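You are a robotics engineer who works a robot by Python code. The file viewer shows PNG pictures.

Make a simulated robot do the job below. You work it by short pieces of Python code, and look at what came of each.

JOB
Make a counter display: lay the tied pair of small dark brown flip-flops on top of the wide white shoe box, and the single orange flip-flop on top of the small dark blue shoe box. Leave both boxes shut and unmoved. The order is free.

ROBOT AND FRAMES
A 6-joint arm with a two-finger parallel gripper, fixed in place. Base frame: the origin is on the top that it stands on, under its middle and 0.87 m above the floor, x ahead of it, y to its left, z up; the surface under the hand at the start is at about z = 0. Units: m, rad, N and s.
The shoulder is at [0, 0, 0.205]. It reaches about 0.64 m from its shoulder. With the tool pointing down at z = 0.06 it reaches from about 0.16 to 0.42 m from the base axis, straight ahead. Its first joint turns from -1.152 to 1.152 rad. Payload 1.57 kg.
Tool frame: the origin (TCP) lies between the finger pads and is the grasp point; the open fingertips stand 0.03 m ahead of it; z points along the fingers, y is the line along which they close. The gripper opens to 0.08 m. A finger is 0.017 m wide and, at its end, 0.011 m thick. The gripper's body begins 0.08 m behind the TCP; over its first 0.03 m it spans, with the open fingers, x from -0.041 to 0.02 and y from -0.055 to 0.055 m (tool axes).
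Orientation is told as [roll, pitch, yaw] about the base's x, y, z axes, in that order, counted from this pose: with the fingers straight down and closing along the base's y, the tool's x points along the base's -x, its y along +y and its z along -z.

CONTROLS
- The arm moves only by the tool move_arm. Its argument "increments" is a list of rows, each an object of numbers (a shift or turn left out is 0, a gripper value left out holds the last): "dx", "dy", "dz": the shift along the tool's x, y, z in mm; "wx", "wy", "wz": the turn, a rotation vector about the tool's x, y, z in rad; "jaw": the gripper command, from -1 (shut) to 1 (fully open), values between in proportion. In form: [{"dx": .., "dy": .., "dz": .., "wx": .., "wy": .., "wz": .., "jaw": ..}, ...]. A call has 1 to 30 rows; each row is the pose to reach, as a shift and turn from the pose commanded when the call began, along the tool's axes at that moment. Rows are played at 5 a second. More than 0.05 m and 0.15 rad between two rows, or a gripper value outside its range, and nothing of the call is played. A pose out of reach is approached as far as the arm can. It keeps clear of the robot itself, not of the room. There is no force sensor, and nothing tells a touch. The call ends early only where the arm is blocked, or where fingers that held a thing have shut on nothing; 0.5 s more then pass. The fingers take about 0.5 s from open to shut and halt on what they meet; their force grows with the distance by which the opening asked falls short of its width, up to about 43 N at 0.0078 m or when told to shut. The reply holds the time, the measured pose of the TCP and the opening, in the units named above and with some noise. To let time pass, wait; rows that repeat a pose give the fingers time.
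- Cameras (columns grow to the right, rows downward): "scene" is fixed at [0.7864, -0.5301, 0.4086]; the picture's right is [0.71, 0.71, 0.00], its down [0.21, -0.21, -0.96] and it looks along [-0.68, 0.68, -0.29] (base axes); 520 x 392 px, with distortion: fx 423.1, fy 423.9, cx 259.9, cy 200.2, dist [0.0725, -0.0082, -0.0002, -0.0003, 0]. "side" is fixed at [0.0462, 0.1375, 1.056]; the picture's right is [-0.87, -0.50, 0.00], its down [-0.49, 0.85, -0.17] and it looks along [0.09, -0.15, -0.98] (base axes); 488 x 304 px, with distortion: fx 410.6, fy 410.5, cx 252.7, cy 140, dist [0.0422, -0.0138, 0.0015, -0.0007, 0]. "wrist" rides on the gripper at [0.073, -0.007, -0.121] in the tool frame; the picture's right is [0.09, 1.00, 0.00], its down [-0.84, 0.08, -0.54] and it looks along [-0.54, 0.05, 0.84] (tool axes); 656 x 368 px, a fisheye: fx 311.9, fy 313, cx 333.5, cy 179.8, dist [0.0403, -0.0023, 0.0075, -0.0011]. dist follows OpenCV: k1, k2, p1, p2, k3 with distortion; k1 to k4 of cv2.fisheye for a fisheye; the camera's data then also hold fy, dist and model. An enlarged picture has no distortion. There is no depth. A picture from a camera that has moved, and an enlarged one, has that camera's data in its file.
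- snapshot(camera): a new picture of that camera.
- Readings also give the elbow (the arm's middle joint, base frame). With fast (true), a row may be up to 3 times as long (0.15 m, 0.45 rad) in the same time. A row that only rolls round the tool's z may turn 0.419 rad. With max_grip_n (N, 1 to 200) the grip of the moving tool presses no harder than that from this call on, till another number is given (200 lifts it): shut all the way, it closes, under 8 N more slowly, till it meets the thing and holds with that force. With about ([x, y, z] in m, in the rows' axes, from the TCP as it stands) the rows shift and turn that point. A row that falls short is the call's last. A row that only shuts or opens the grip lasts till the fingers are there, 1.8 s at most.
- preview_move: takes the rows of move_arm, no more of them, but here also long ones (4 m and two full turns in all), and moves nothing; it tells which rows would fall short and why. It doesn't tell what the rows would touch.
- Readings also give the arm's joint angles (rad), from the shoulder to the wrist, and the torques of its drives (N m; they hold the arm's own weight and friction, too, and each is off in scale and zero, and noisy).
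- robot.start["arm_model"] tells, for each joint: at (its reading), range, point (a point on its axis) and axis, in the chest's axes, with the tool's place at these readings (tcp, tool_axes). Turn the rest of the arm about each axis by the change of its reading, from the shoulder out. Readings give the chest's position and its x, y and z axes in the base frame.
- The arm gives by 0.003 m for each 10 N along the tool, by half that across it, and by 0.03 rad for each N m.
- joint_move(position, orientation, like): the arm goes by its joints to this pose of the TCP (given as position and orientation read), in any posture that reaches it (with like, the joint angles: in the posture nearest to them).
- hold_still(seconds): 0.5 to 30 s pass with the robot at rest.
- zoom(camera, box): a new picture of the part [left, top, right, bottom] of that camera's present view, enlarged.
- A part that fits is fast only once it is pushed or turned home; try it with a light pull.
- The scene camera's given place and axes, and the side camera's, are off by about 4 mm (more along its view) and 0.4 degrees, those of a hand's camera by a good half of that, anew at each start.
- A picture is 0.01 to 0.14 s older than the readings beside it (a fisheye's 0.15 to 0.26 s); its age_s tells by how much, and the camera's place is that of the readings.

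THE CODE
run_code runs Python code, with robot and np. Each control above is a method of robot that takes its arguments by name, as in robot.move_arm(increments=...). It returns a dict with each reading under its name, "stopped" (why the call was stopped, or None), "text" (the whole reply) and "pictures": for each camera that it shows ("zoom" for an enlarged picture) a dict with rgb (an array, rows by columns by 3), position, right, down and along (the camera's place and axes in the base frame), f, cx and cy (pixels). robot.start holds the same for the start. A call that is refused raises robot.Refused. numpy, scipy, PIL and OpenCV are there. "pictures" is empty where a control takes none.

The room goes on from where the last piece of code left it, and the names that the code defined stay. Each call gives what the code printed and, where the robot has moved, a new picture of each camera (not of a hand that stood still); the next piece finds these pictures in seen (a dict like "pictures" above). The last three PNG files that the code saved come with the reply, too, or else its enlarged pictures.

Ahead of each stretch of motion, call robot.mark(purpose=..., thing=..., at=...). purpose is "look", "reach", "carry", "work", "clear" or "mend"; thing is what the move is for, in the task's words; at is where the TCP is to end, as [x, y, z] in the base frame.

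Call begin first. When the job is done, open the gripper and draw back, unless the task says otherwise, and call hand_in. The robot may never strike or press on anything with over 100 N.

Request:
begin()

```text
The code runs in /workdir/runs/start0.
time: 0.0
position: [0.2793, -0.0152, 0.2084]
orientation: [0.002, 0.001, 0.0]
width: 0.0803
joint angles: [-0.091, 0.267, 0.0, 1.396, 0.0, 1.478, 0.091]
joint torques: [0.11, -4.32, -0.25, -2.61, -0.39, 0.02, -0.03]
elbow: [0.0824, 0.0057, 0.4181]
chest position: [-0.0006, 0.0003, 0.2047]
chest axes: [[1.0, 0.0, 0.0], [0.0, 1.0, 0.0], [0.0, 0.0, 1.0]]
at 0 s; pictures: scene, wrist, side
```

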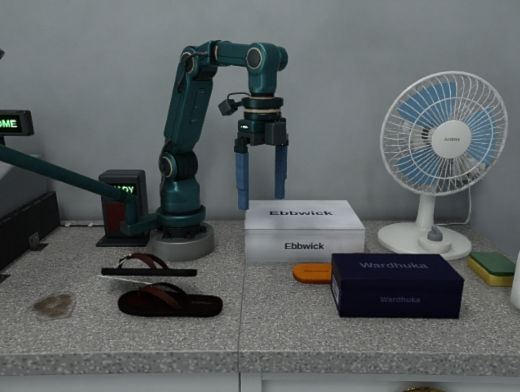

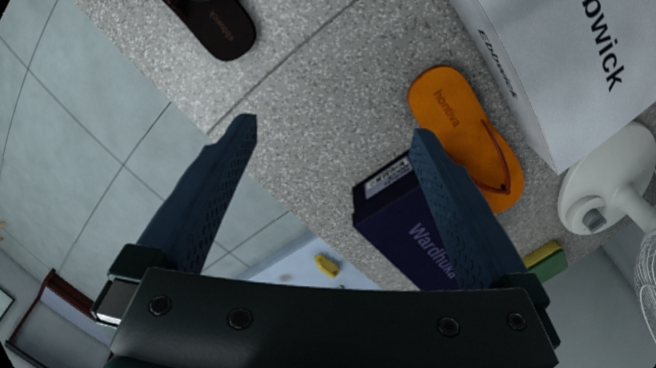

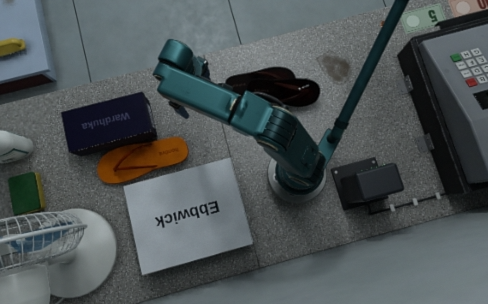

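```python
print(robot.start.keys())
print(robot.start['arm_model'])
for k,v in robot.start['pictures'].items():
    print(k,{a:b for a,b in v.items() if a!='rgb'})
z1=robot.zoom(camera='scene',box=[85,230,245,330])
z2=robot.zoom(camera='side',box=[210,50,340,130])
z3=robot.zoom(camera='side',box=[50,80,210,200])
print(z1['text'])
print({a:b for a,b in z1['pictures']['zoom'].items() if a!='rgb'})
```

```text
dict_keys(['stopped', 'text', 'time', 'position', 'orientation', 'width', 'joint angles', 'joint torques', 'elbow', 'chest position', 'chest axes', 'pictures', 'arm_model'])
{'at': [-0.09093, 0.26704, 0.0, 1.39591, 0.0, 1.47812, 0.09128], 'range': [[-1.11701, 1.11701], [-1.46608, 2.05949], [0.0, 0.0], [0.03491, 2.56563], [-2.86234, 2.86234], [-2.00713, 2.00713], [-3.00197, 3.00197]], 'point': [[0.0, 0.0, -0.105], [0.0, 0.0, 0.0], [0.0179, 0.0016, 0.0656], [0.0822, 0.0075, 0.2126], [0.1456, 0.0133, 0.2303], [0.2796, -0.0151, 0.2182], [0.2796, -0.0151, 0.1592]], 'axis': [[0.0, 0.0, -1.0], [-0.0907, 0.9959, 0.0], [0.0, 0.0, 0.0], [-0.0907, 0.9959, 0.0], [0.9917, 0.0903, -0.092], [-0.0907, 0.9959, 0.0], [0.0005, 0.0, -1.0]], 'slides': [False, False, False, False, False, False, False], 'tcp': [0.2797, -0.0151, 0.0042], 'tool_axes': [[-1.0, 0.0003, -0.0005], [0.0003, 1.0, 0.0], [0.0005, 0.0, -1.0]]}
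scene {'position': array([ 0.7864, -0.5301,  0.4086]), 'right': array([0.7062, 0.708 , 0.    ]), 'down': array([ 0.2062, -0.2057, -0.9567]), 'along': array([-0.6773,  0.6756, -0.2912]), 'f': 423.1, 'cx': 259.9, 'cy': 200.2, 'fy': 423.9, 'dist': array([ 0.0725, -0.0082, -0.0002, -0.0003,  0.    ]), 'model': 'radial', 'age_s': 0.077}
wrist {'position': array([ 0.2071, -0.021 ,  0.3299]), 'right': array([-9.130e-02,  9.958e-01, -7.000e-04]), 'down': array([0.8369, 0.0772, 0.5419]), 'along': array([ 0.5396,  0.0489, -0.8405]), 'f': 311.9, 'cx': 333.5, 'cy': 179.8, 'fy': 313.0, 'dist': array([ 0.0403, -0.0023,  0.0075, -0.0011]), 'model': 'fisheye', 'age_s': 0.201}
side {'position': array([0.0462, 0.1375, 1.056 ]), 'right': array([-0.8658, -0.5004,  0.    ]), 'down': array([-0.4928,  0.8527, -0.1737]), 'along': array([ 0.0869, -0.1504, -0.9848]), 'f': 410.6, 'cx': 252.7, 'cy': 140.0, 'fy': 410.5, 'dist': array([ 0.0422, -0.0138,  0.0015, -0.0007,  0.    ]), 'model': 'radial', 'age_s': 0.092}
3.29 times; it has an f, cx and cy of its own
{'position': array([ 0.7864, -0.5301,  0.4086]), 'right': array([0.7062, 0.708 , 0.    ]), 'down': array([ 0.2062, -0.2057, -0.9567]), 'along': array([-0.6773,  0.6756, -0.2912]), 'f': 1392.8, 'cx': 568.5, 'cy': -64.5, 'age_s': 0.077}
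at 0 s; pictures: 002_zoom.png, 003_zoom.png, 004_zoom.png
```

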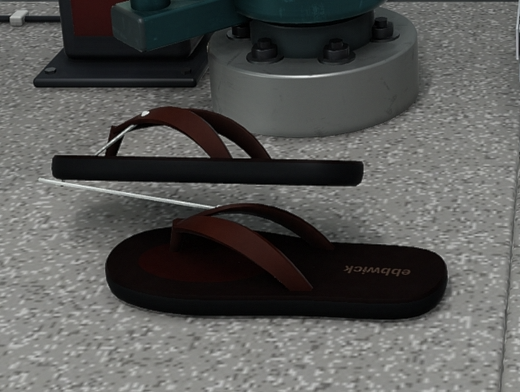

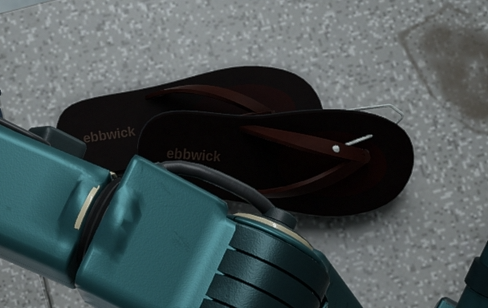

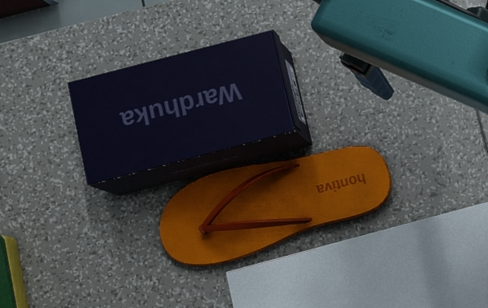

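```python
from PIL import Image
import cv2
def save(p,name,g=0.5,s=2):
    a=p['rgb'].astype(float)/255
    a=(a**g*255).astype(np.uint8)
    a=cv2.resize(a,None,fx=s,fy=s,interpolation=cv2.INTER_CUBIC)
    Image.fromarray(a).save(name)
def zoom(cam,box,n=1):
    ps=[robot.zoom(camera=cam,box=box)['pictures']['zoom'] for i in range(n)]
    p=dict(ps[0]); p['rgb']=np.mean([q['rgb'] for q in ps],axis=0)
    return p
A=zoom('scene',[92,235,232,330],4); save(A,'a.png')
B=zoom('side',[220,55,330,120],4); save(B,'b.png')
C=zoom('wrist',[140,0,290,85],4); save(C,'c.png')
for p in (A,B,C): print(p['rgb'].shape,p['f'],p['cx'],p['cy'])
```

```text
(392, 520, 3) 1591.5 624.1 -110.8
(308, 488, 3) 1823.1 145.0 387.0
(656, 656, 3) 1016.1 802.5 858.5
at 0 s; pictures: a.png, b.png, c.png
```

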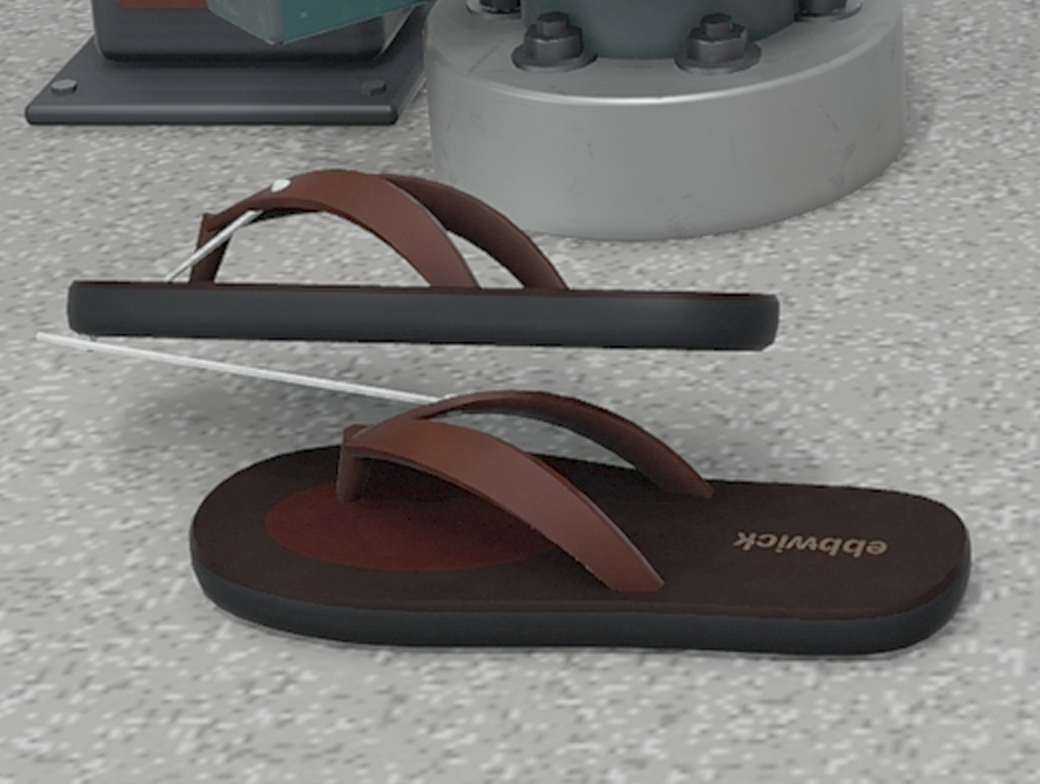

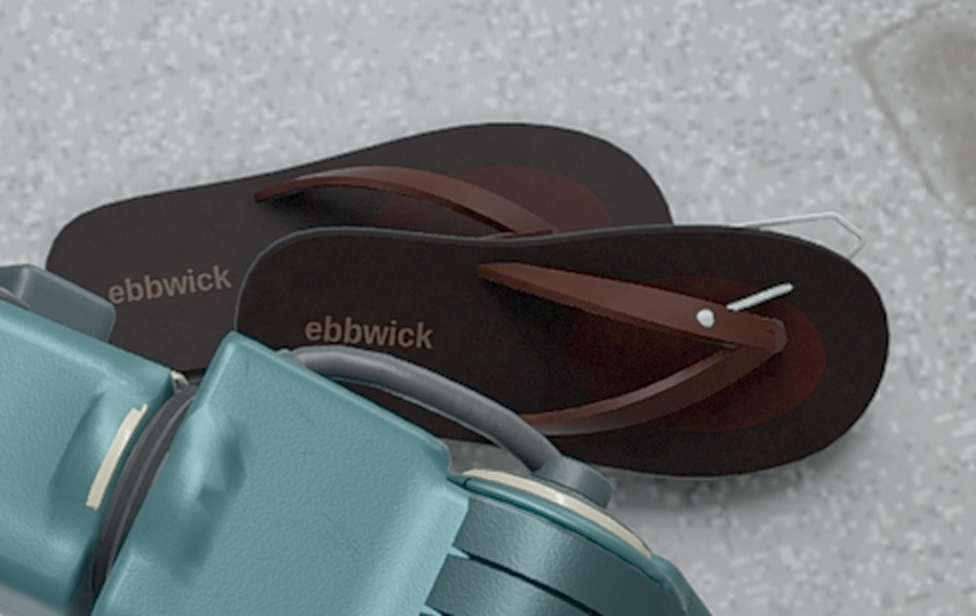

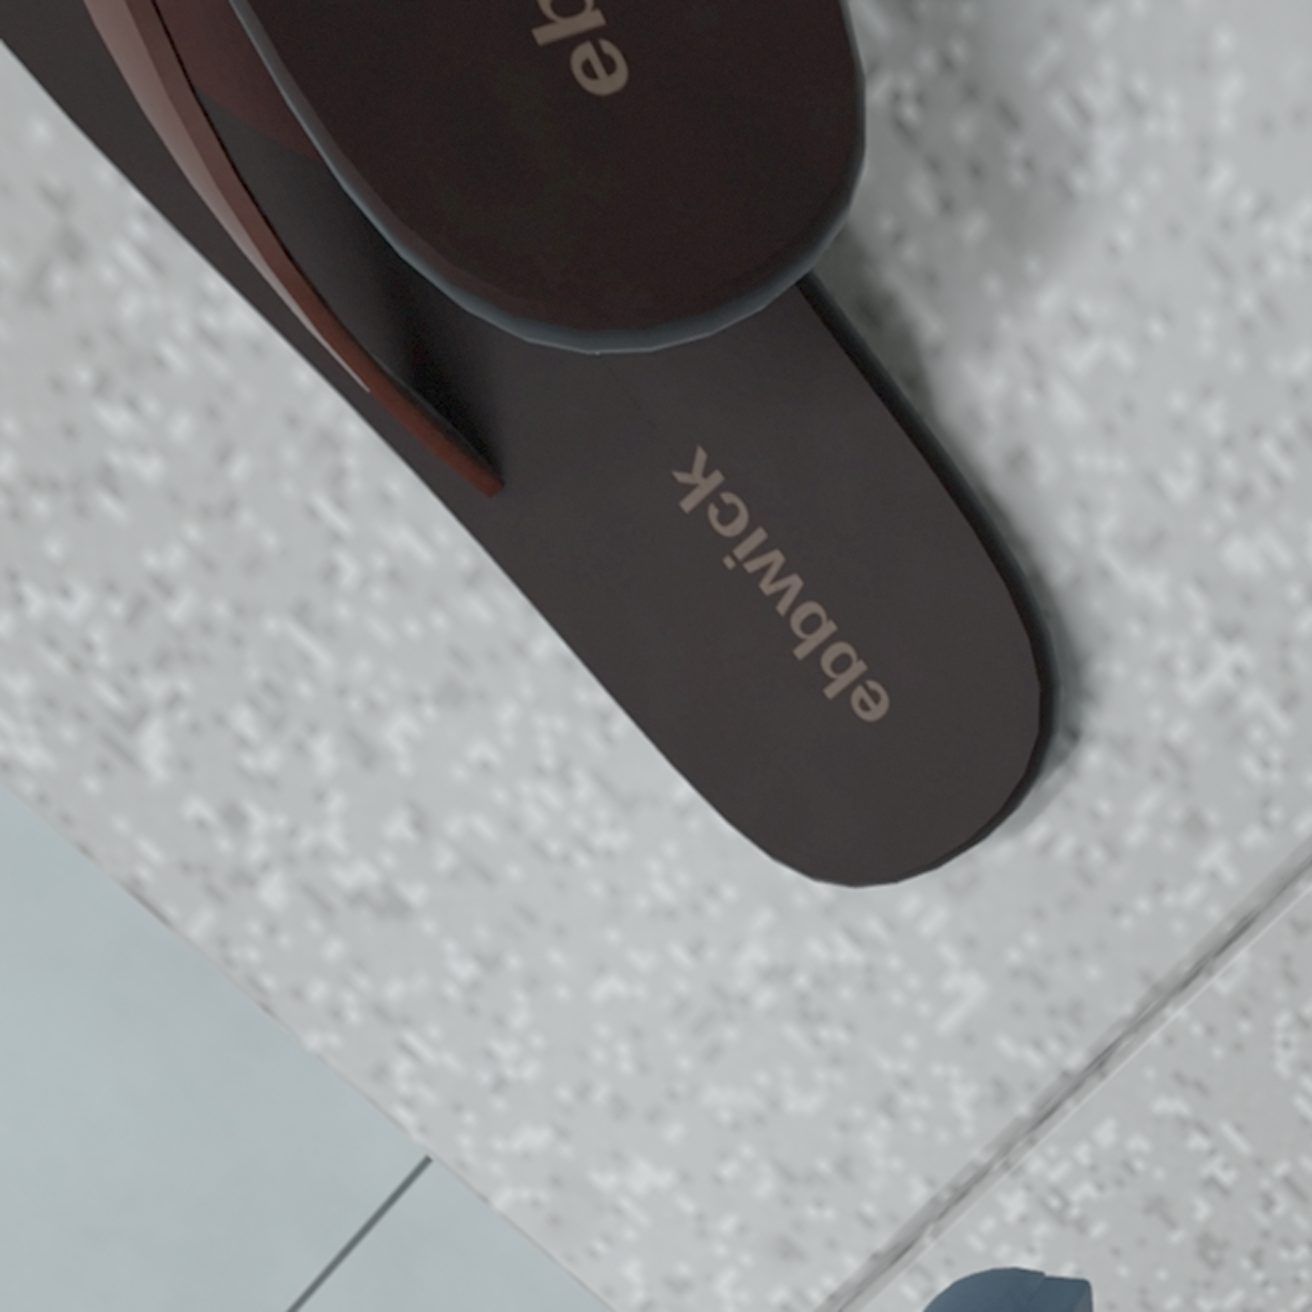

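```python
def ray(p,u,v,s=1):
    if s!=1:
        u=(u+0.5)/s-0.5; v=(v+0.5)/s-0.5
    if 'dist' in p and p.get('model'):
        K=np.array([[p['f'],0,p['cx']],[0,p['fy'],p['cy']],[0,0,1]])
        pt=np.array([[[u,v]]],float)
        if p['model']=='fisheye': x,y=cv2.fisheye.undistortPoints(pt,K,np.array(p['dist']))[0,0]
        else: x,y=cv2.undistortPoints(pt,K,np.array(p['dist']))[0,0]
    else:
        x=(u-p['cx'])/p['f']; y=(v-p['cy'])/p['f']
    d=x*np.array(p['right'])+y*np.array(p['down'])+np.array(p['along'])
    return np.array(p['position']),d/np.linalg.norm(d)
def onz(p,u,v,z,s=1):
    o,d=ray(p,u,v,s); return o+d*(z-o[2])/d[2]
def tri(*rs):
    M=np.zeros((3,3));b=np.zeros(3)
    for o,d in rs:
        P=np.eye(3)-np.outer(d,d);M+=P;b+=P@o
    x=np.linalg.solve(M,b)
    return x,[round(float(np.linalg.norm(np.cross(x-o,d))),4) for o,d in rs]
def proj(p,X):
    X=np.atleast_2d(X)-np.array(p['position'])
    c=np.stack([X@p['right'],X@p['down'],X@p['along']],1)
    if 'dist' in p and p.get('model'):
        K=np.array([[p['f'],0,p['cx']],[0,p['fy'],p['cy']],[0,0,1]])
        if p['model']=='fisheye': return cv2.fisheye.projectPoints(c[None],np.zeros(3),np.zeros(3),K,np.array(p['dist']))[0][0]
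        return cv2.projectPoints(c,np.zeros(3),np.zeros(3),K,np.array(p['dist']))[0][:,0]
    return np.stack([c[:,0]/c[:,2]*p['f']+p['cx'],c[:,1]/c[:,2]*p['f']+p['cy']],1)
np.set_printoptions(precision=4,suppress=True)
print({a:b for a,b in C.items() if a!='rgb'})
for n,a,b in [('up knot',(281,185),(706,318)),('up near strap root',(462,289),(480,270)),('up post top',(207,216),(780,333)),('tie corner',(38,337),(840,216)),('up tie into sole',(168,281),(791,288)),('low near root',(640,588),(256,197)),('low e',(878,547),(115,295)),('low k',(742,540),(225,277))]:
    print(n,tri(ray(A,*a,2),ray(B,*b,2)))
print('low e',tri(ray(A,878,547,2),ray(B,115,295,2),ray(C,868,700,2)))
print('low k',tri(ray(A,742,540,2),ray(B,225,277,2),ray(C,700,478,2)))
print('up e',tri(ray(B,313,330,2),ray(C,600,72,2)))
```

```text
{'position': array([ 0.2071, -0.021 ,  0.3299]), 'right': array([-0.0913,  0.9958, -0.0007]), 'down': array([0.8369, 0.0772, 0.5419]), 'along': array([ 0.5396,  0.0489, -0.8405]), 'f': 1016.1, 'cx': 802.5, 'cy': 858.5, 'age_s': 0.201}
up knot (array([ 0.0962, -0.1826,  0.0785]), [0.0013, 0.0013])
up near strap root (array([ 0.1581, -0.1682,  0.0662]), [0.0028, 0.0028])
up post top (array([ 0.0765, -0.1932,  0.067 ]), [0.0016, 0.0016])
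tie corner (array([ 0.0784, -0.2392,  0.05  ]), [0.0027, 0.0027])
up tie into sole (array([ 0.0813, -0.2088,  0.0561]), [0.0002, 0.0002])
low near root (array([ 0.2321, -0.1701,  0.0169]), [0.0035, 0.0035])
low e (array([ 0.2544, -0.1211,  0.0166]), [0.0013, 0.0013])
low k (array([ 0.2291, -0.1421,  0.0166]), [0.0011, 0.0011])
low e (array([ 0.2527, -0.1206,  0.0158]), [0.0007, 0.0026, 0.0022])
low k (array([ 0.2275, -0.141 ,  0.0156]), [0.0011, 0.0024, 0.0021])
up e (array([ 0.1894, -0.1229,  0.0763]), [0.0015, 0.0015])
at 0 s; pictures: none, as the robot has not moved
```

```python
D=zoom('scene',[235,180,475,335],4); save(D,'a.png',0.6,2)
E=zoom('side',[55,85,205,195],4); save(E,'b.png',0.6,2)
F=zoom('wrist',[340,40,560,240],4); save(F,'c.png',0.6,2)
for p in (D,E,F): print({a:b for a,b in p.items() if a!='rgb'})
```

```text
{'position': array([ 0.7864, -0.5301,  0.4086]), 'right': array([0.7062, 0.708 , 0.    ]), 'down': array([ 0.2062, -0.2057, -0.9567]), 'along': array([-0.6773,  0.6756, -0.2912]), 'f': 930.7, 'cx': 54.7, 'cy': 70.9, 'age_s': 0.077}
{'position': array([0.0462, 0.1375, 1.056 ]), 'right': array([-0.8658, -0.5004,  0.    ]), 'down': array([-0.4928,  0.8527, -0.1737]), 'along': array([ 0.0869, -0.1504, -0.9848]), 'f': 1152.3, 'cx': 585.4, 'cy': 154.1, 'age_s': 0.092}
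{'position': array([ 0.2071, -0.021 ,  0.3299]), 'right': array([-0.0913,  0.9958, -0.0007]), 'down': array([0.8369, 0.0772, 0.5419]), 'along': array([ 0.5396,  0.0489, -0.8405]), 'f': 722.6, 'cx': -15.3, 'cy': 450.7, 'age_s': 0.201}
at 0 s; pictures: a.png, b.png, c.png
```

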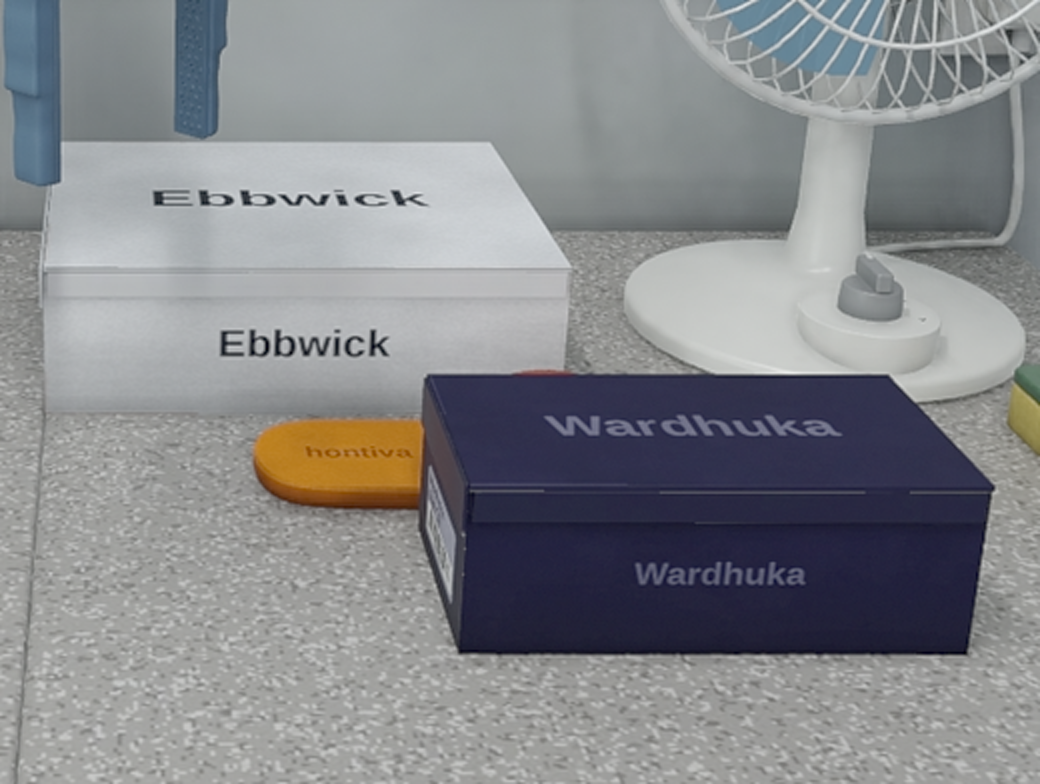

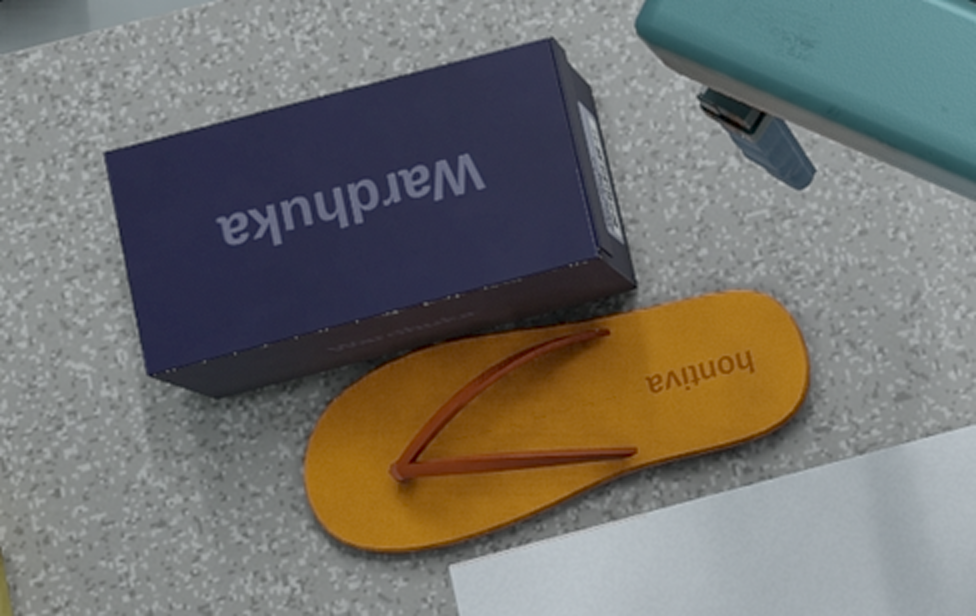

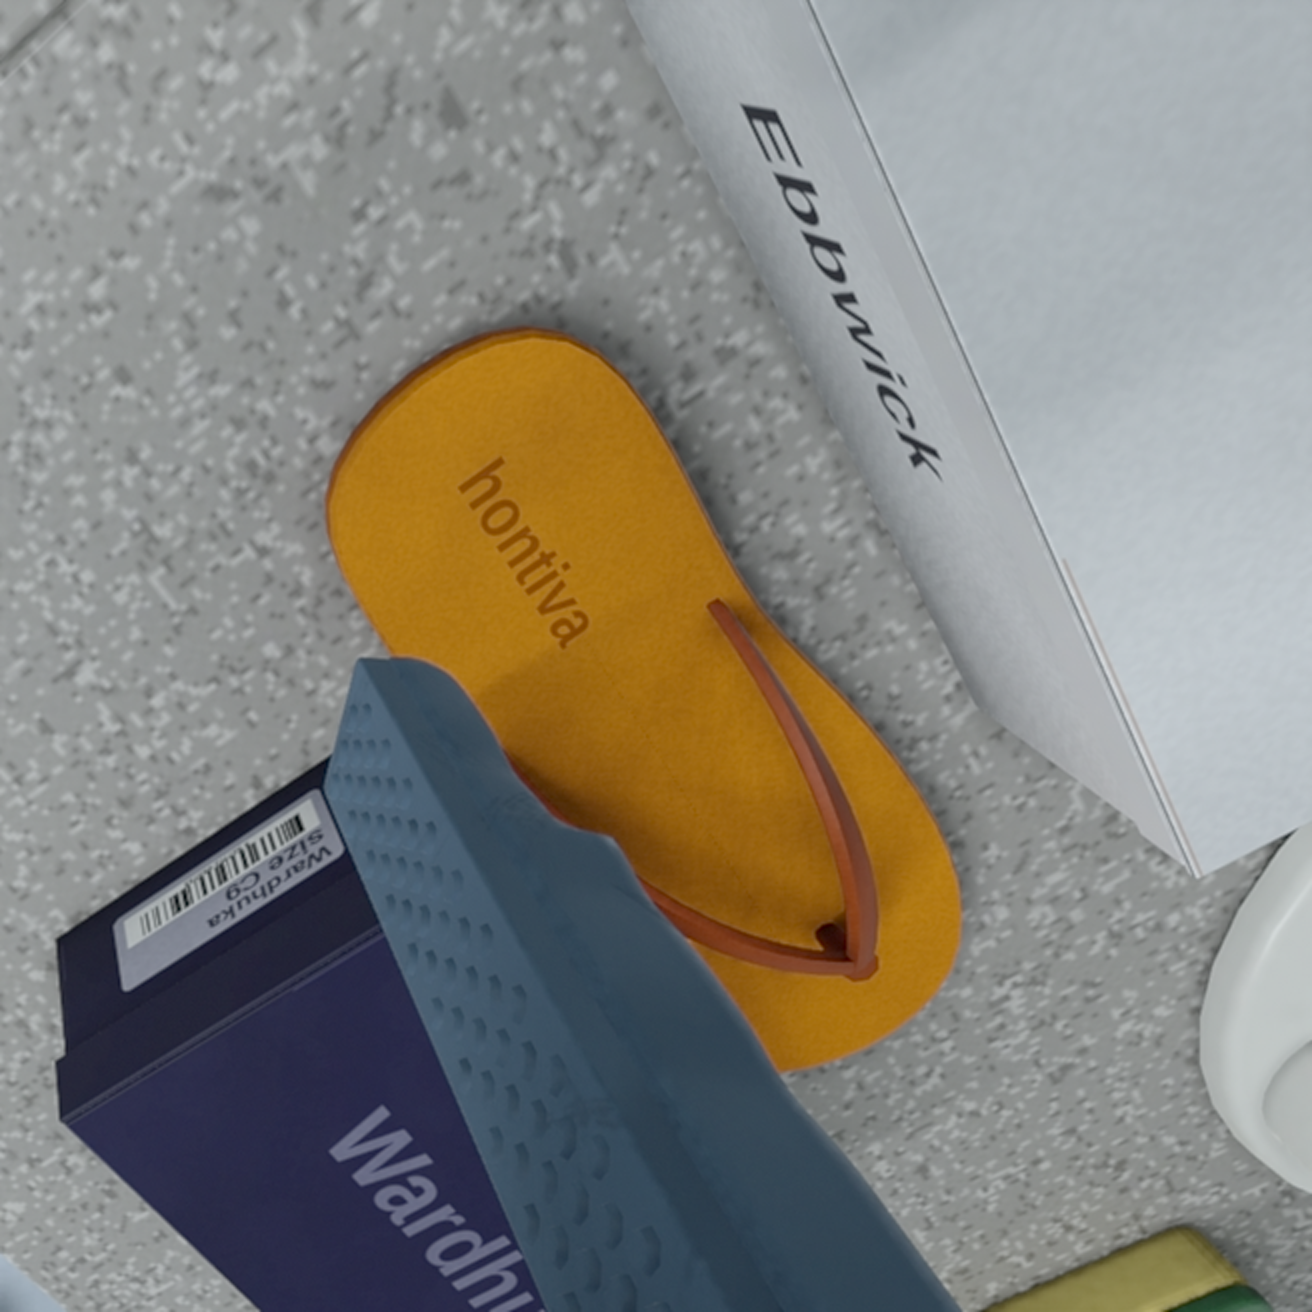

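```python
G=zoom('side',[100,145,280,290],4); save(G,'a.png',0.8,2)
H=zoom('side',[0,0,488,304],4); save(H,'b.png',0.6,3)
I=zoom('scene',[0,0,520,392],4); save(I,'c.png',0.6,3)
```

```text
at 0 s; pictures: a.png, b.png, c.png
```

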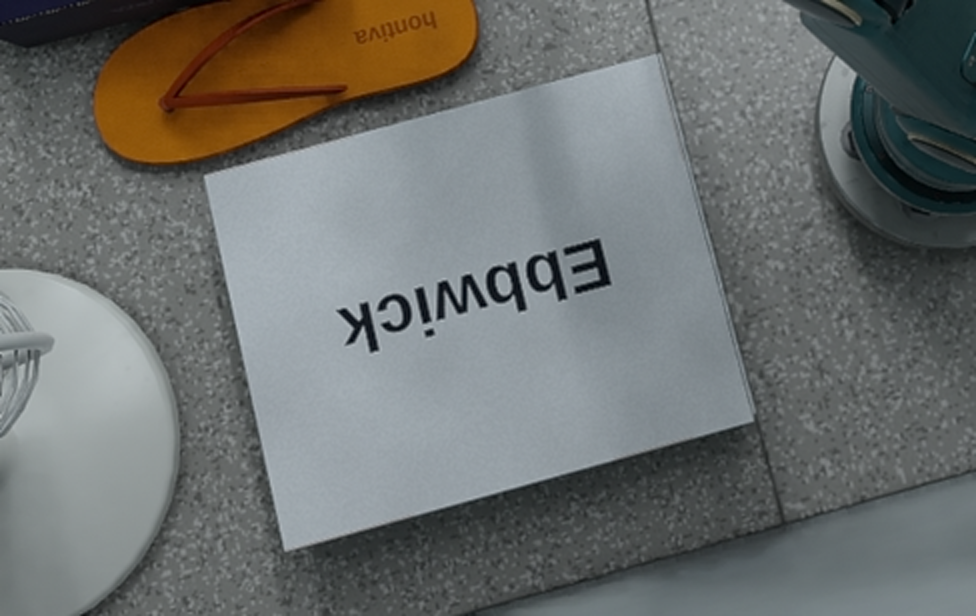

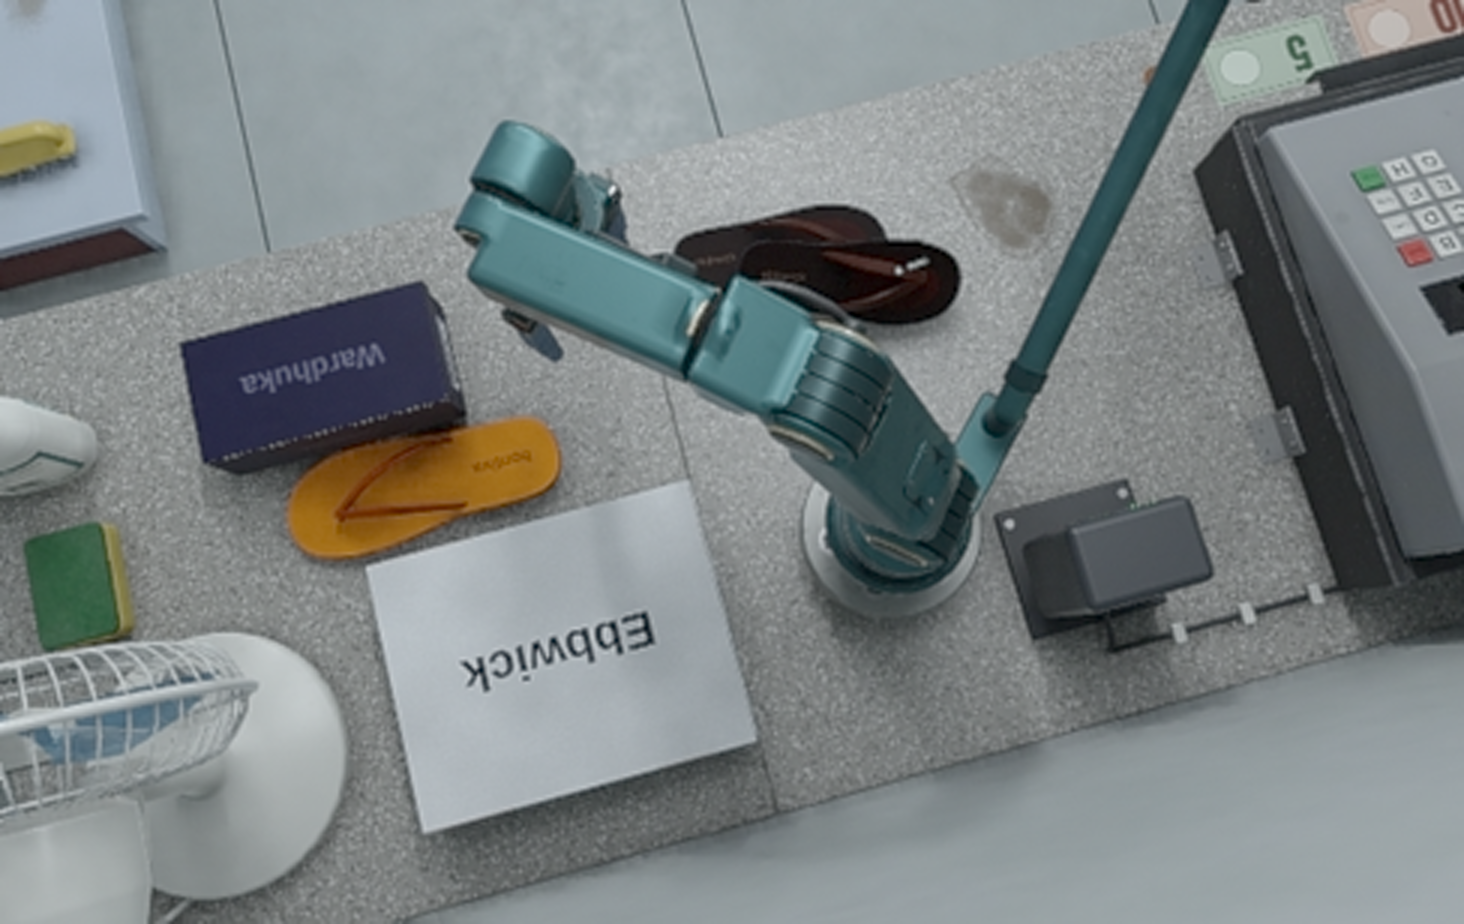

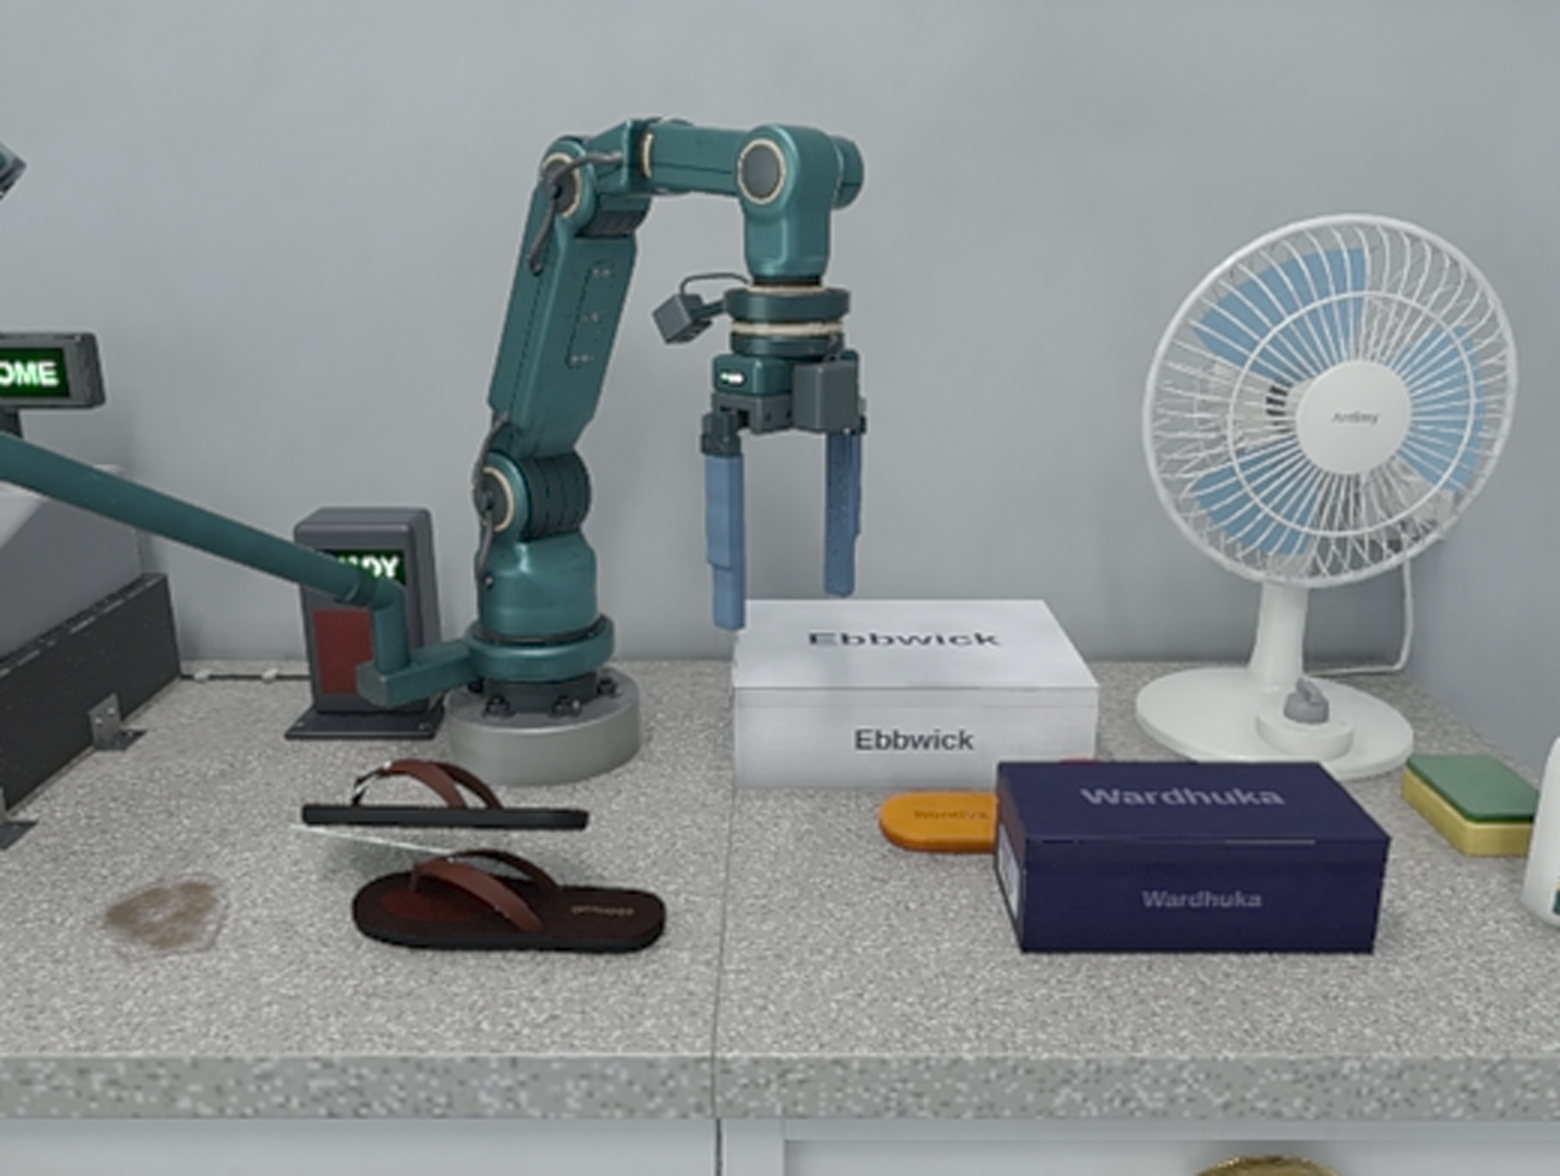

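```python
print('blue')
for n,a,b,c in [('near-left',(468,488),(553,39),(62,1120)),('near-right',(994,488),(105,154),None),('far-right',(889,376),(147,374),None),('far-left',(426,376),(600,257),None)]:
    rs=[ray(D,*a,2),ray(E,*b,2)]+([ray(F,*c,2)] if c else [])
    print(n,tri(*rs))
print('blue bottom nl',tri(ray(D,459,652,2),ray(F,57,941,2)), onz(D,459,652,0,2),onz(F,57,941,0,2))
print('blue bottom fl',onz(E,636,287,0,2),onz(D,420,535,0,2))
print('white')
for n,a,b,c in [('near-left',(45,268),(659,55),None),('near-right',(571,267),(204,176),(1201,877)),('far-right',(491,143),(284,551),None),('far-left',(52,143),(752,421),None)]:
    rs=[ray(D,*a,2),ray(G,*b,2)]+([ray(F,*c,2)] if c else [])
    print(n,tri(*rs))
print('orange')
print('h',tri(ray(D,314,452,2),ray(E,744,363,2),ray(F,482,484,2)))
print('a',tri(ray(D,402,453,2),ray(E,655,383,2),ray(F,570,627,2)))
print('root',tri(ray(E,635,452,2),ray(F,714,602,2)))
print('post top',tri(ray(E,398,470,2),ray(F,864,968,2)))
print('outline side')
for q in [(808,370),(790,315),(750,291),(700,296),(650,308),(600,319),(550,326),(450,342),(380,370),(330,410),(305,470),(320,520),(380,549),(450,541),(520,518),(600,480),(650,463),(700,449),(760,430),(795,405)]:
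    print(q,onz(E,*q,0.014,2))
print('outline wrist')
for q in [(415,380),(345,450),(330,520),(355,590),(385,645),(520,335),(590,350),(640,400),(690,490),(740,585),(800,655),(880,740),(950,860),(945,985),(870,1048),(790,1069)]:
    print(q,onz(F,*q,0.014,2))
```

```text
blue
near-left (array([0.4289, 0.02  , 0.0754]), [0.0003, 0.0006, 0.0006])
near-right (array([0.5707, 0.1616, 0.0755]), [0.0, 0.0])
far-right (array([0.4993, 0.2328, 0.0768]), [0.0002, 0.0002])
far-left (array([0.3578, 0.0918, 0.0767]), [0.0005, 0.0005])
blue bottom nl (array([0.4277, 0.0228, 0.0023]), [0.0003, 0.0003]) [0.4256 0.0254 0.    ] [0.4295 0.0233 0.    ]
blue bottom fl [0.3605 0.0922 0.    ] [0.3586 0.0916 0.    ]
white
near-left (array([0.1568, 0.0527, 0.083 ]), [0.0001, 0.0001])
near-right (array([0.3383, 0.2372, 0.0835]), [0.0007, 0.0017, 0.002])
far-right (array([0.1943, 0.3813, 0.0845]), [0.0004, 0.0004])
far-left (array([0.0111, 0.1971, 0.0848]), [0.0019, 0.0019])
orange
h (array([0.2925, 0.0983, 0.0153]), [0.0003, 0.0019, 0.0017])
a (array([0.3226, 0.1268, 0.0158]), [0.0008, 0.002, 0.0019])
root (array([0.3132, 0.1576, 0.0179]), [0.0017, 0.0017])
post top (array([0.3943, 0.2167, 0.0394]), [0.0016, 0.0016])
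outline side
(808, 370) [0.2677 0.0861 0.014 ]
(790, 315) [0.2882 0.0685 0.014 ]
(750, 291) [0.31   0.0681 0.014 ]
(700, 296) [0.3286 0.0816 0.014 ]
(650, 308) [0.3455 0.0979 0.014 ]
(600, 319) [0.3627 0.1137 0.014 ]
(550, 326) [0.3808 0.1279 0.014 ]
(450, 342) [0.4164 0.1571 0.014 ]
(380, 370) [0.437  0.1839 0.014 ]
(330, 410) [0.4465 0.2107 0.014 ]
(305, 470) [0.4411 0.2393 0.014 ]
(320, 520) [0.4226 0.2548 0.014 ]
(380, 549) [0.392  0.2521 0.014 ]
(450, 541) [0.3666 0.2333 0.014 ]
(520, 518) [0.3449 0.2088 0.014 ]
(600, 480) [0.3229 0.1762 0.014 ]
(650, 463) [0.3074 0.1583 0.014 ]
(700, 449) [0.2911 0.1415 0.014 ]
(760, 430) [0.2721 0.1205 0.014 ]
(795, 405) [0.2643 0.1028 0.014 ]
outline wrist
(415, 380) [0.2709 0.0789 0.014 ]
(345, 450) [0.2866 0.0676 0.014 ]
(330, 520) [0.302  0.0678 0.014 ]
(355, 590) [0.3175 0.0772 0.014 ]
(385, 645) [0.33   0.0873 0.014 ]
(520, 335) [0.2601 0.0983 0.014 ]
(590, 350) [0.2616 0.1137 0.014 ]
(640, 400) [0.2705 0.1275 0.014 ]
(690, 490) [0.2882 0.145  0.014 ]
(740, 585) [0.3083 0.1642 0.014 ]
(800, 655) [0.3236 0.1846 0.014 ]
(880, 740) [0.3432 0.2128 0.014 ]
(950, 860) [0.3743 0.2452 0.014 ]
(945, 985) [0.4123 0.2619 0.014 ]
(870, 1048) [0.4351 0.251  0.014 ]
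(790, 1069) [0.4444 0.2318 0.014 ]
at 0 s; pictures: none, as the robot has not moved
```

```python
from scipy.spatial.transform import Rotation as Ro, Slerp
from scipy.interpolate import PchipInterpolator, CubicSpline
R0=np.diag([-1.,1,-1])
def Rof(r,p,y): return Ro.from_euler('xyz',[r,p,y]).as_matrix()@R0
S2=np.sqrt(.5)
def W(u,v,z): return np.array([(u-v)*S2,(u+v)*S2,z])
def UV(p): p=np.array(p); return np.stack([(p[...,0]+p[...,1])*S2,(p[...,1]-p[...,0])*S2,p[...,2]],-1)
cmd={'p':np.array([0.2795,-0.0151,0.2088]),'R':Rof(0,0,0)}
def rows_of(poses):
    rows=[]
    for P in poses:
        d=cmd['R'].T@(P[0]-cmd['p'])*1000; w=Ro.from_matrix(cmd['R'].T@P[1]).as_rotvec()
        r=dict(dx=d[0],dy=d[1],dz=d[2],wx=w[0],wy=w[1],wz=w[2])
        if len(P)>2 and P[2] is not None: r['jaw']=P[2]
        rows.append({k:float(v) for k,v in r.items()})
    return rows
def prev(poses):
    print(robot.preview_move(increments=rows_of(poses))['text'])
d=np.radians
Ro_or=Rof(0,d(-15),d(45))
prev([(W(0.275,-0.138,0.115),Ro_or),(W(0.295,-0.138,0.033),Ro_or),(W(0.29,-0.13,0.14),Ro_or),(W(0.345,-0.2386,0.14),Ro_or),(W(0.345,-0.2386,0.108),Ro_or)])
J=zoom('scene',[205,110,335,220],3); save(J,'a.png',0.6,2)
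K=zoom('wrist',[200,80,470,230],3); save(K,'b.png',0.6,2)
```

```text
every row is in reach
at 0 s; pictures: scene, wrist, side, a.png, b.png
```

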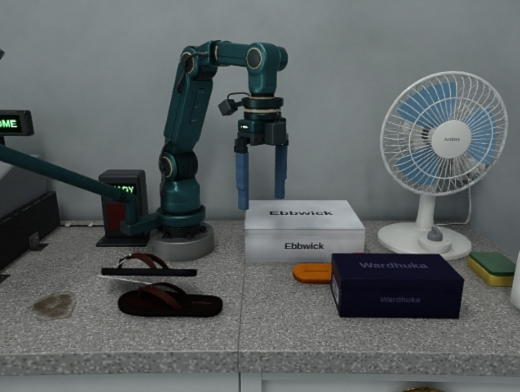

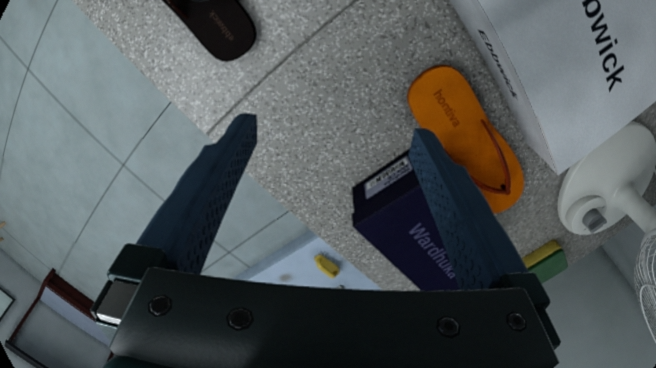

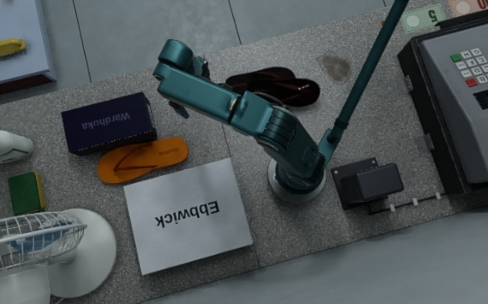

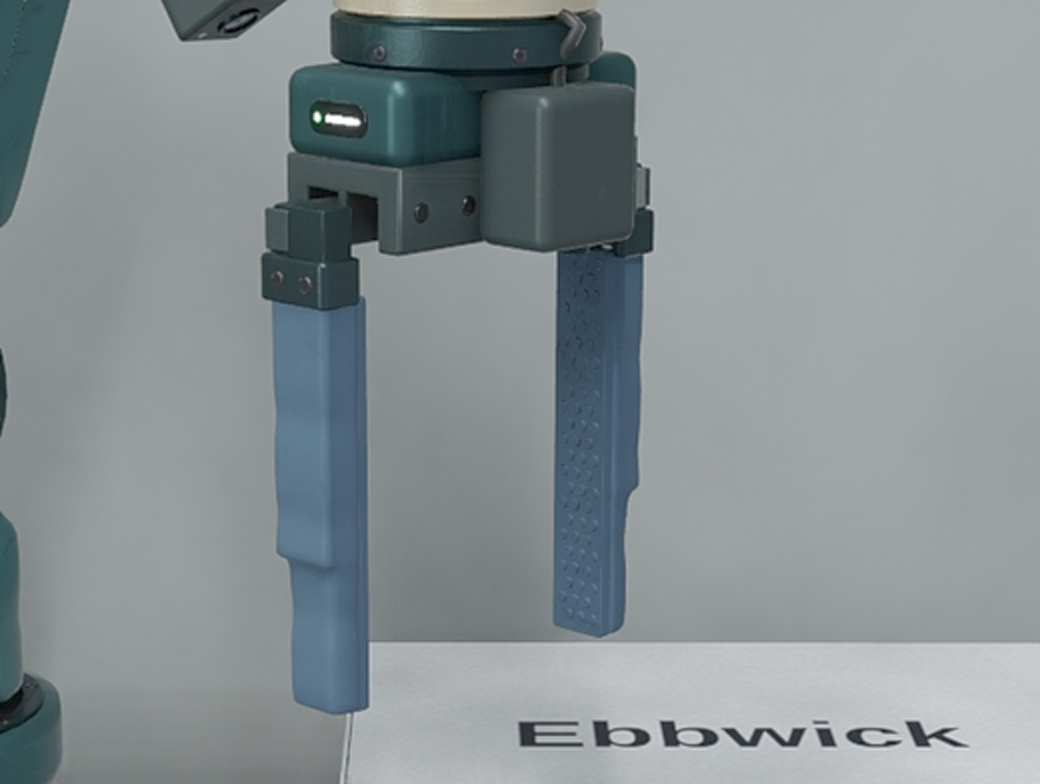

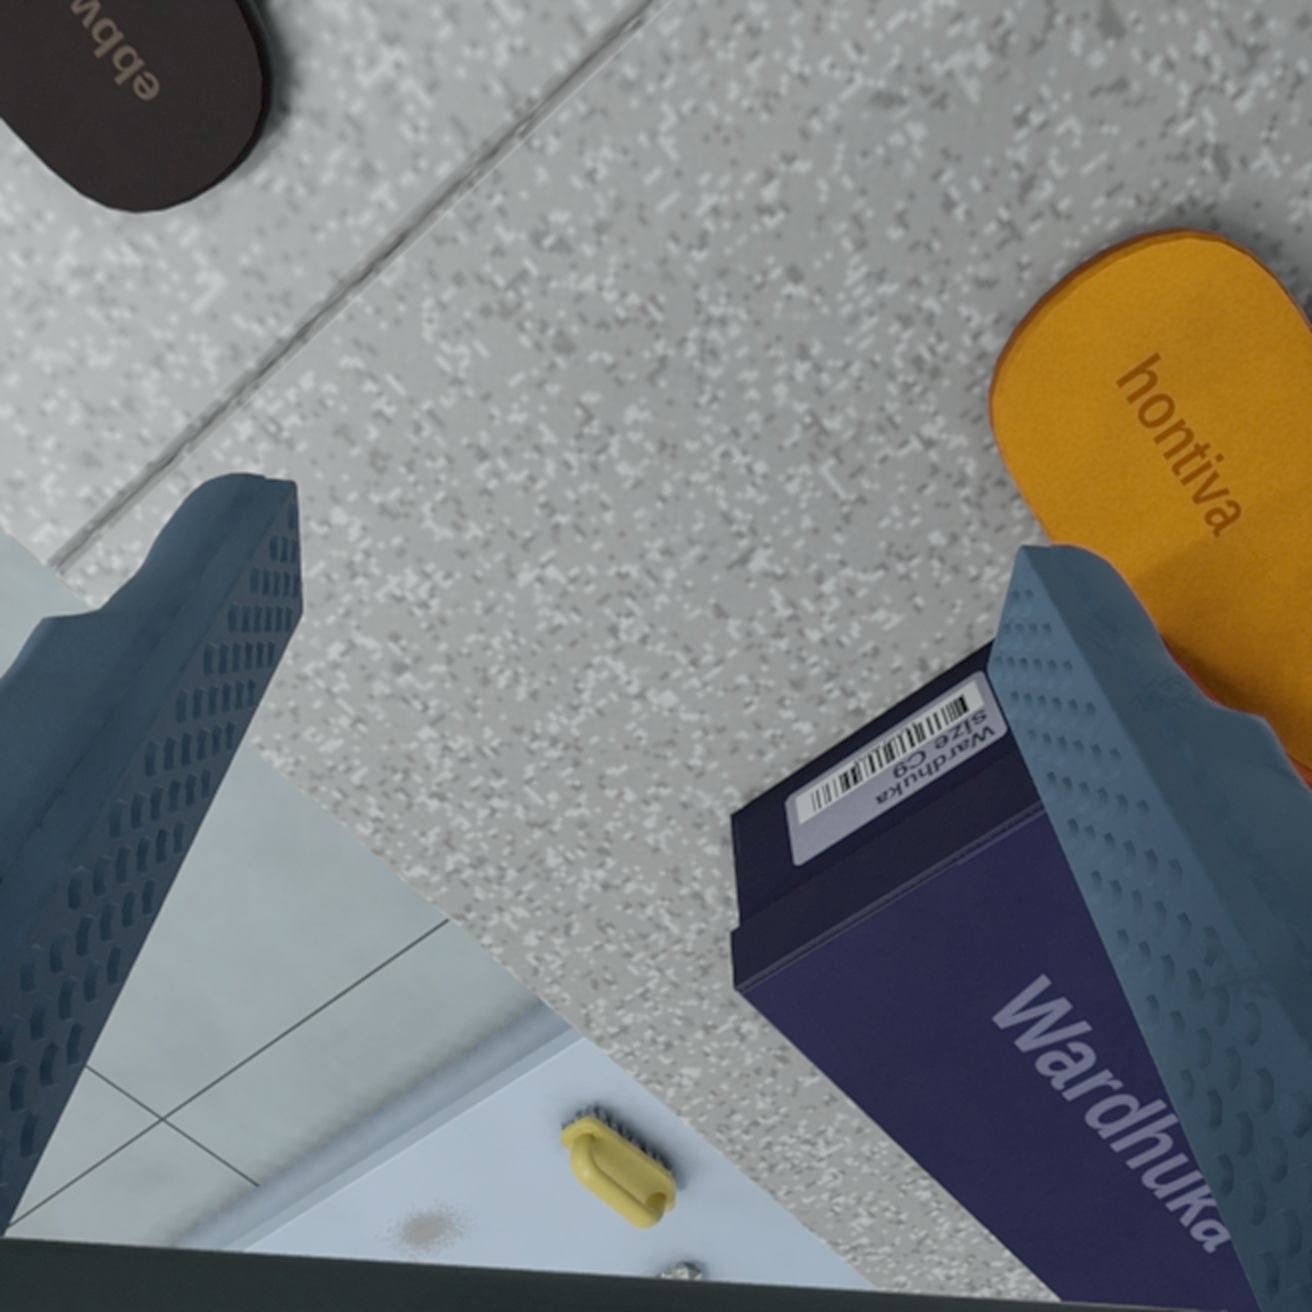

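```python
for q in [(296,481),(302,607),(1020,547),(988,668)]:
    print(q,onz(K,*q,0.2084-0.03,2)-np.array([0.2793,-0.0152,0.2084]))
print(tri(ray(K,302,607,2),ray(J,369,709,2)),tri(ray(K,1020,547,2),ray(J,555,624,2)),tri(ray(K,988,668,2),ray(J,599,637,2)))
def path(keys,vmax=0.03,wmax=0.11,jaw=None,n=None):
    # smooth path through key poses, eased at both ends
    P=[cmd['p']]+[k[0] for k in keys]; Rs=[cmd['R']]+[k[1] for k in keys]
    t=[0]
    for i in range(1,len(P)):
        t.append(t[-1]+max(np.linalg.norm(P[i]-P[i-1])/vmax,Ro.from_matrix(Rs[i-1].T@Rs[i]).magnitude()/wmax,1e-3))
    f=PchipInterpolator(t,UV(np.array(P))); sl=Slerp(t,Ro.from_matrix(Rs))
    if n is None: n=int(np.ceil(t[-1]))+2
    wts=np.minimum(1,np.minimum(np.arange(1,n+1),np.arange(n,0,-1))/2.5)
    s=np.minimum(np.cumsum(wts)/wts.sum()*t[-1],t[-1])
    return [(W(*f(x)),sl(x).as_matrix(),jaw) for x in s]
def go(poses,**kw):
    r=robot.move_arm(increments=rows_of(poses),**kw)
    cmd['p']=poses[-1][0].copy(); cmd['R']=poses[-1][1].copy()
    print(r['text']); print('cmd',cmd['p'],'uv meas',UV(r['position']),'stopped',r['stopped'])
    return r
g_or=W(0.293,-0.138,0.033)
pre=g_or-Ro_or[:,2]*0.07
robot.mark(purpose='reach',thing='orange flip-flop',at=g_or.tolist())
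r=go(path([(pre,Ro_or)],jaw=1))
```

```text
(296, 481) [-0.0116 -0.0407 -0.03  ]
(302, 607) [ 0.0043 -0.0407 -0.03  ]
(1020, 547) [-0.0113  0.0435 -0.03  ]
(988, 668) [ 0.0049  0.0434 -0.03  ]
(array([ 0.2825, -0.055 ,  0.181 ]), [0.0004, 0.0004]) (array([0.2669, 0.0274, 0.1817]), [0.0002, 0.0002]) (array([0.2827, 0.0273, 0.1816]), [0.0001, 0.0001])
time: 2.5
position: [0.2923, 0.0967, 0.1008]
orientation: [0.0, -0.257, 0.784]
width: 0.0803
joint angles: [-0.38, 0.325, 0.0, 1.908, 0.161, 0.677, -0.517]
joint torques: [-0.14, -3.99, -0.25, -2.62, -0.33, -0.08, -0.04]
elbow: [0.0876, 0.0322, 0.4141]
joints allow a turn about the tool's z of: [3.491, -2.443]
chest position: [-0.0006, 0.0003, 0.2047]
chest axes: [[1.0, 0.0, 0.0], [0.0, 1.0, 0.0], [0.0, 0.0, 1.0]]
cmd [0.292  0.0968 0.1006] uv meas [ 0.2751 -0.1383  0.1008] stopped None
at 3 s; pictures: scene, wrist, side
```

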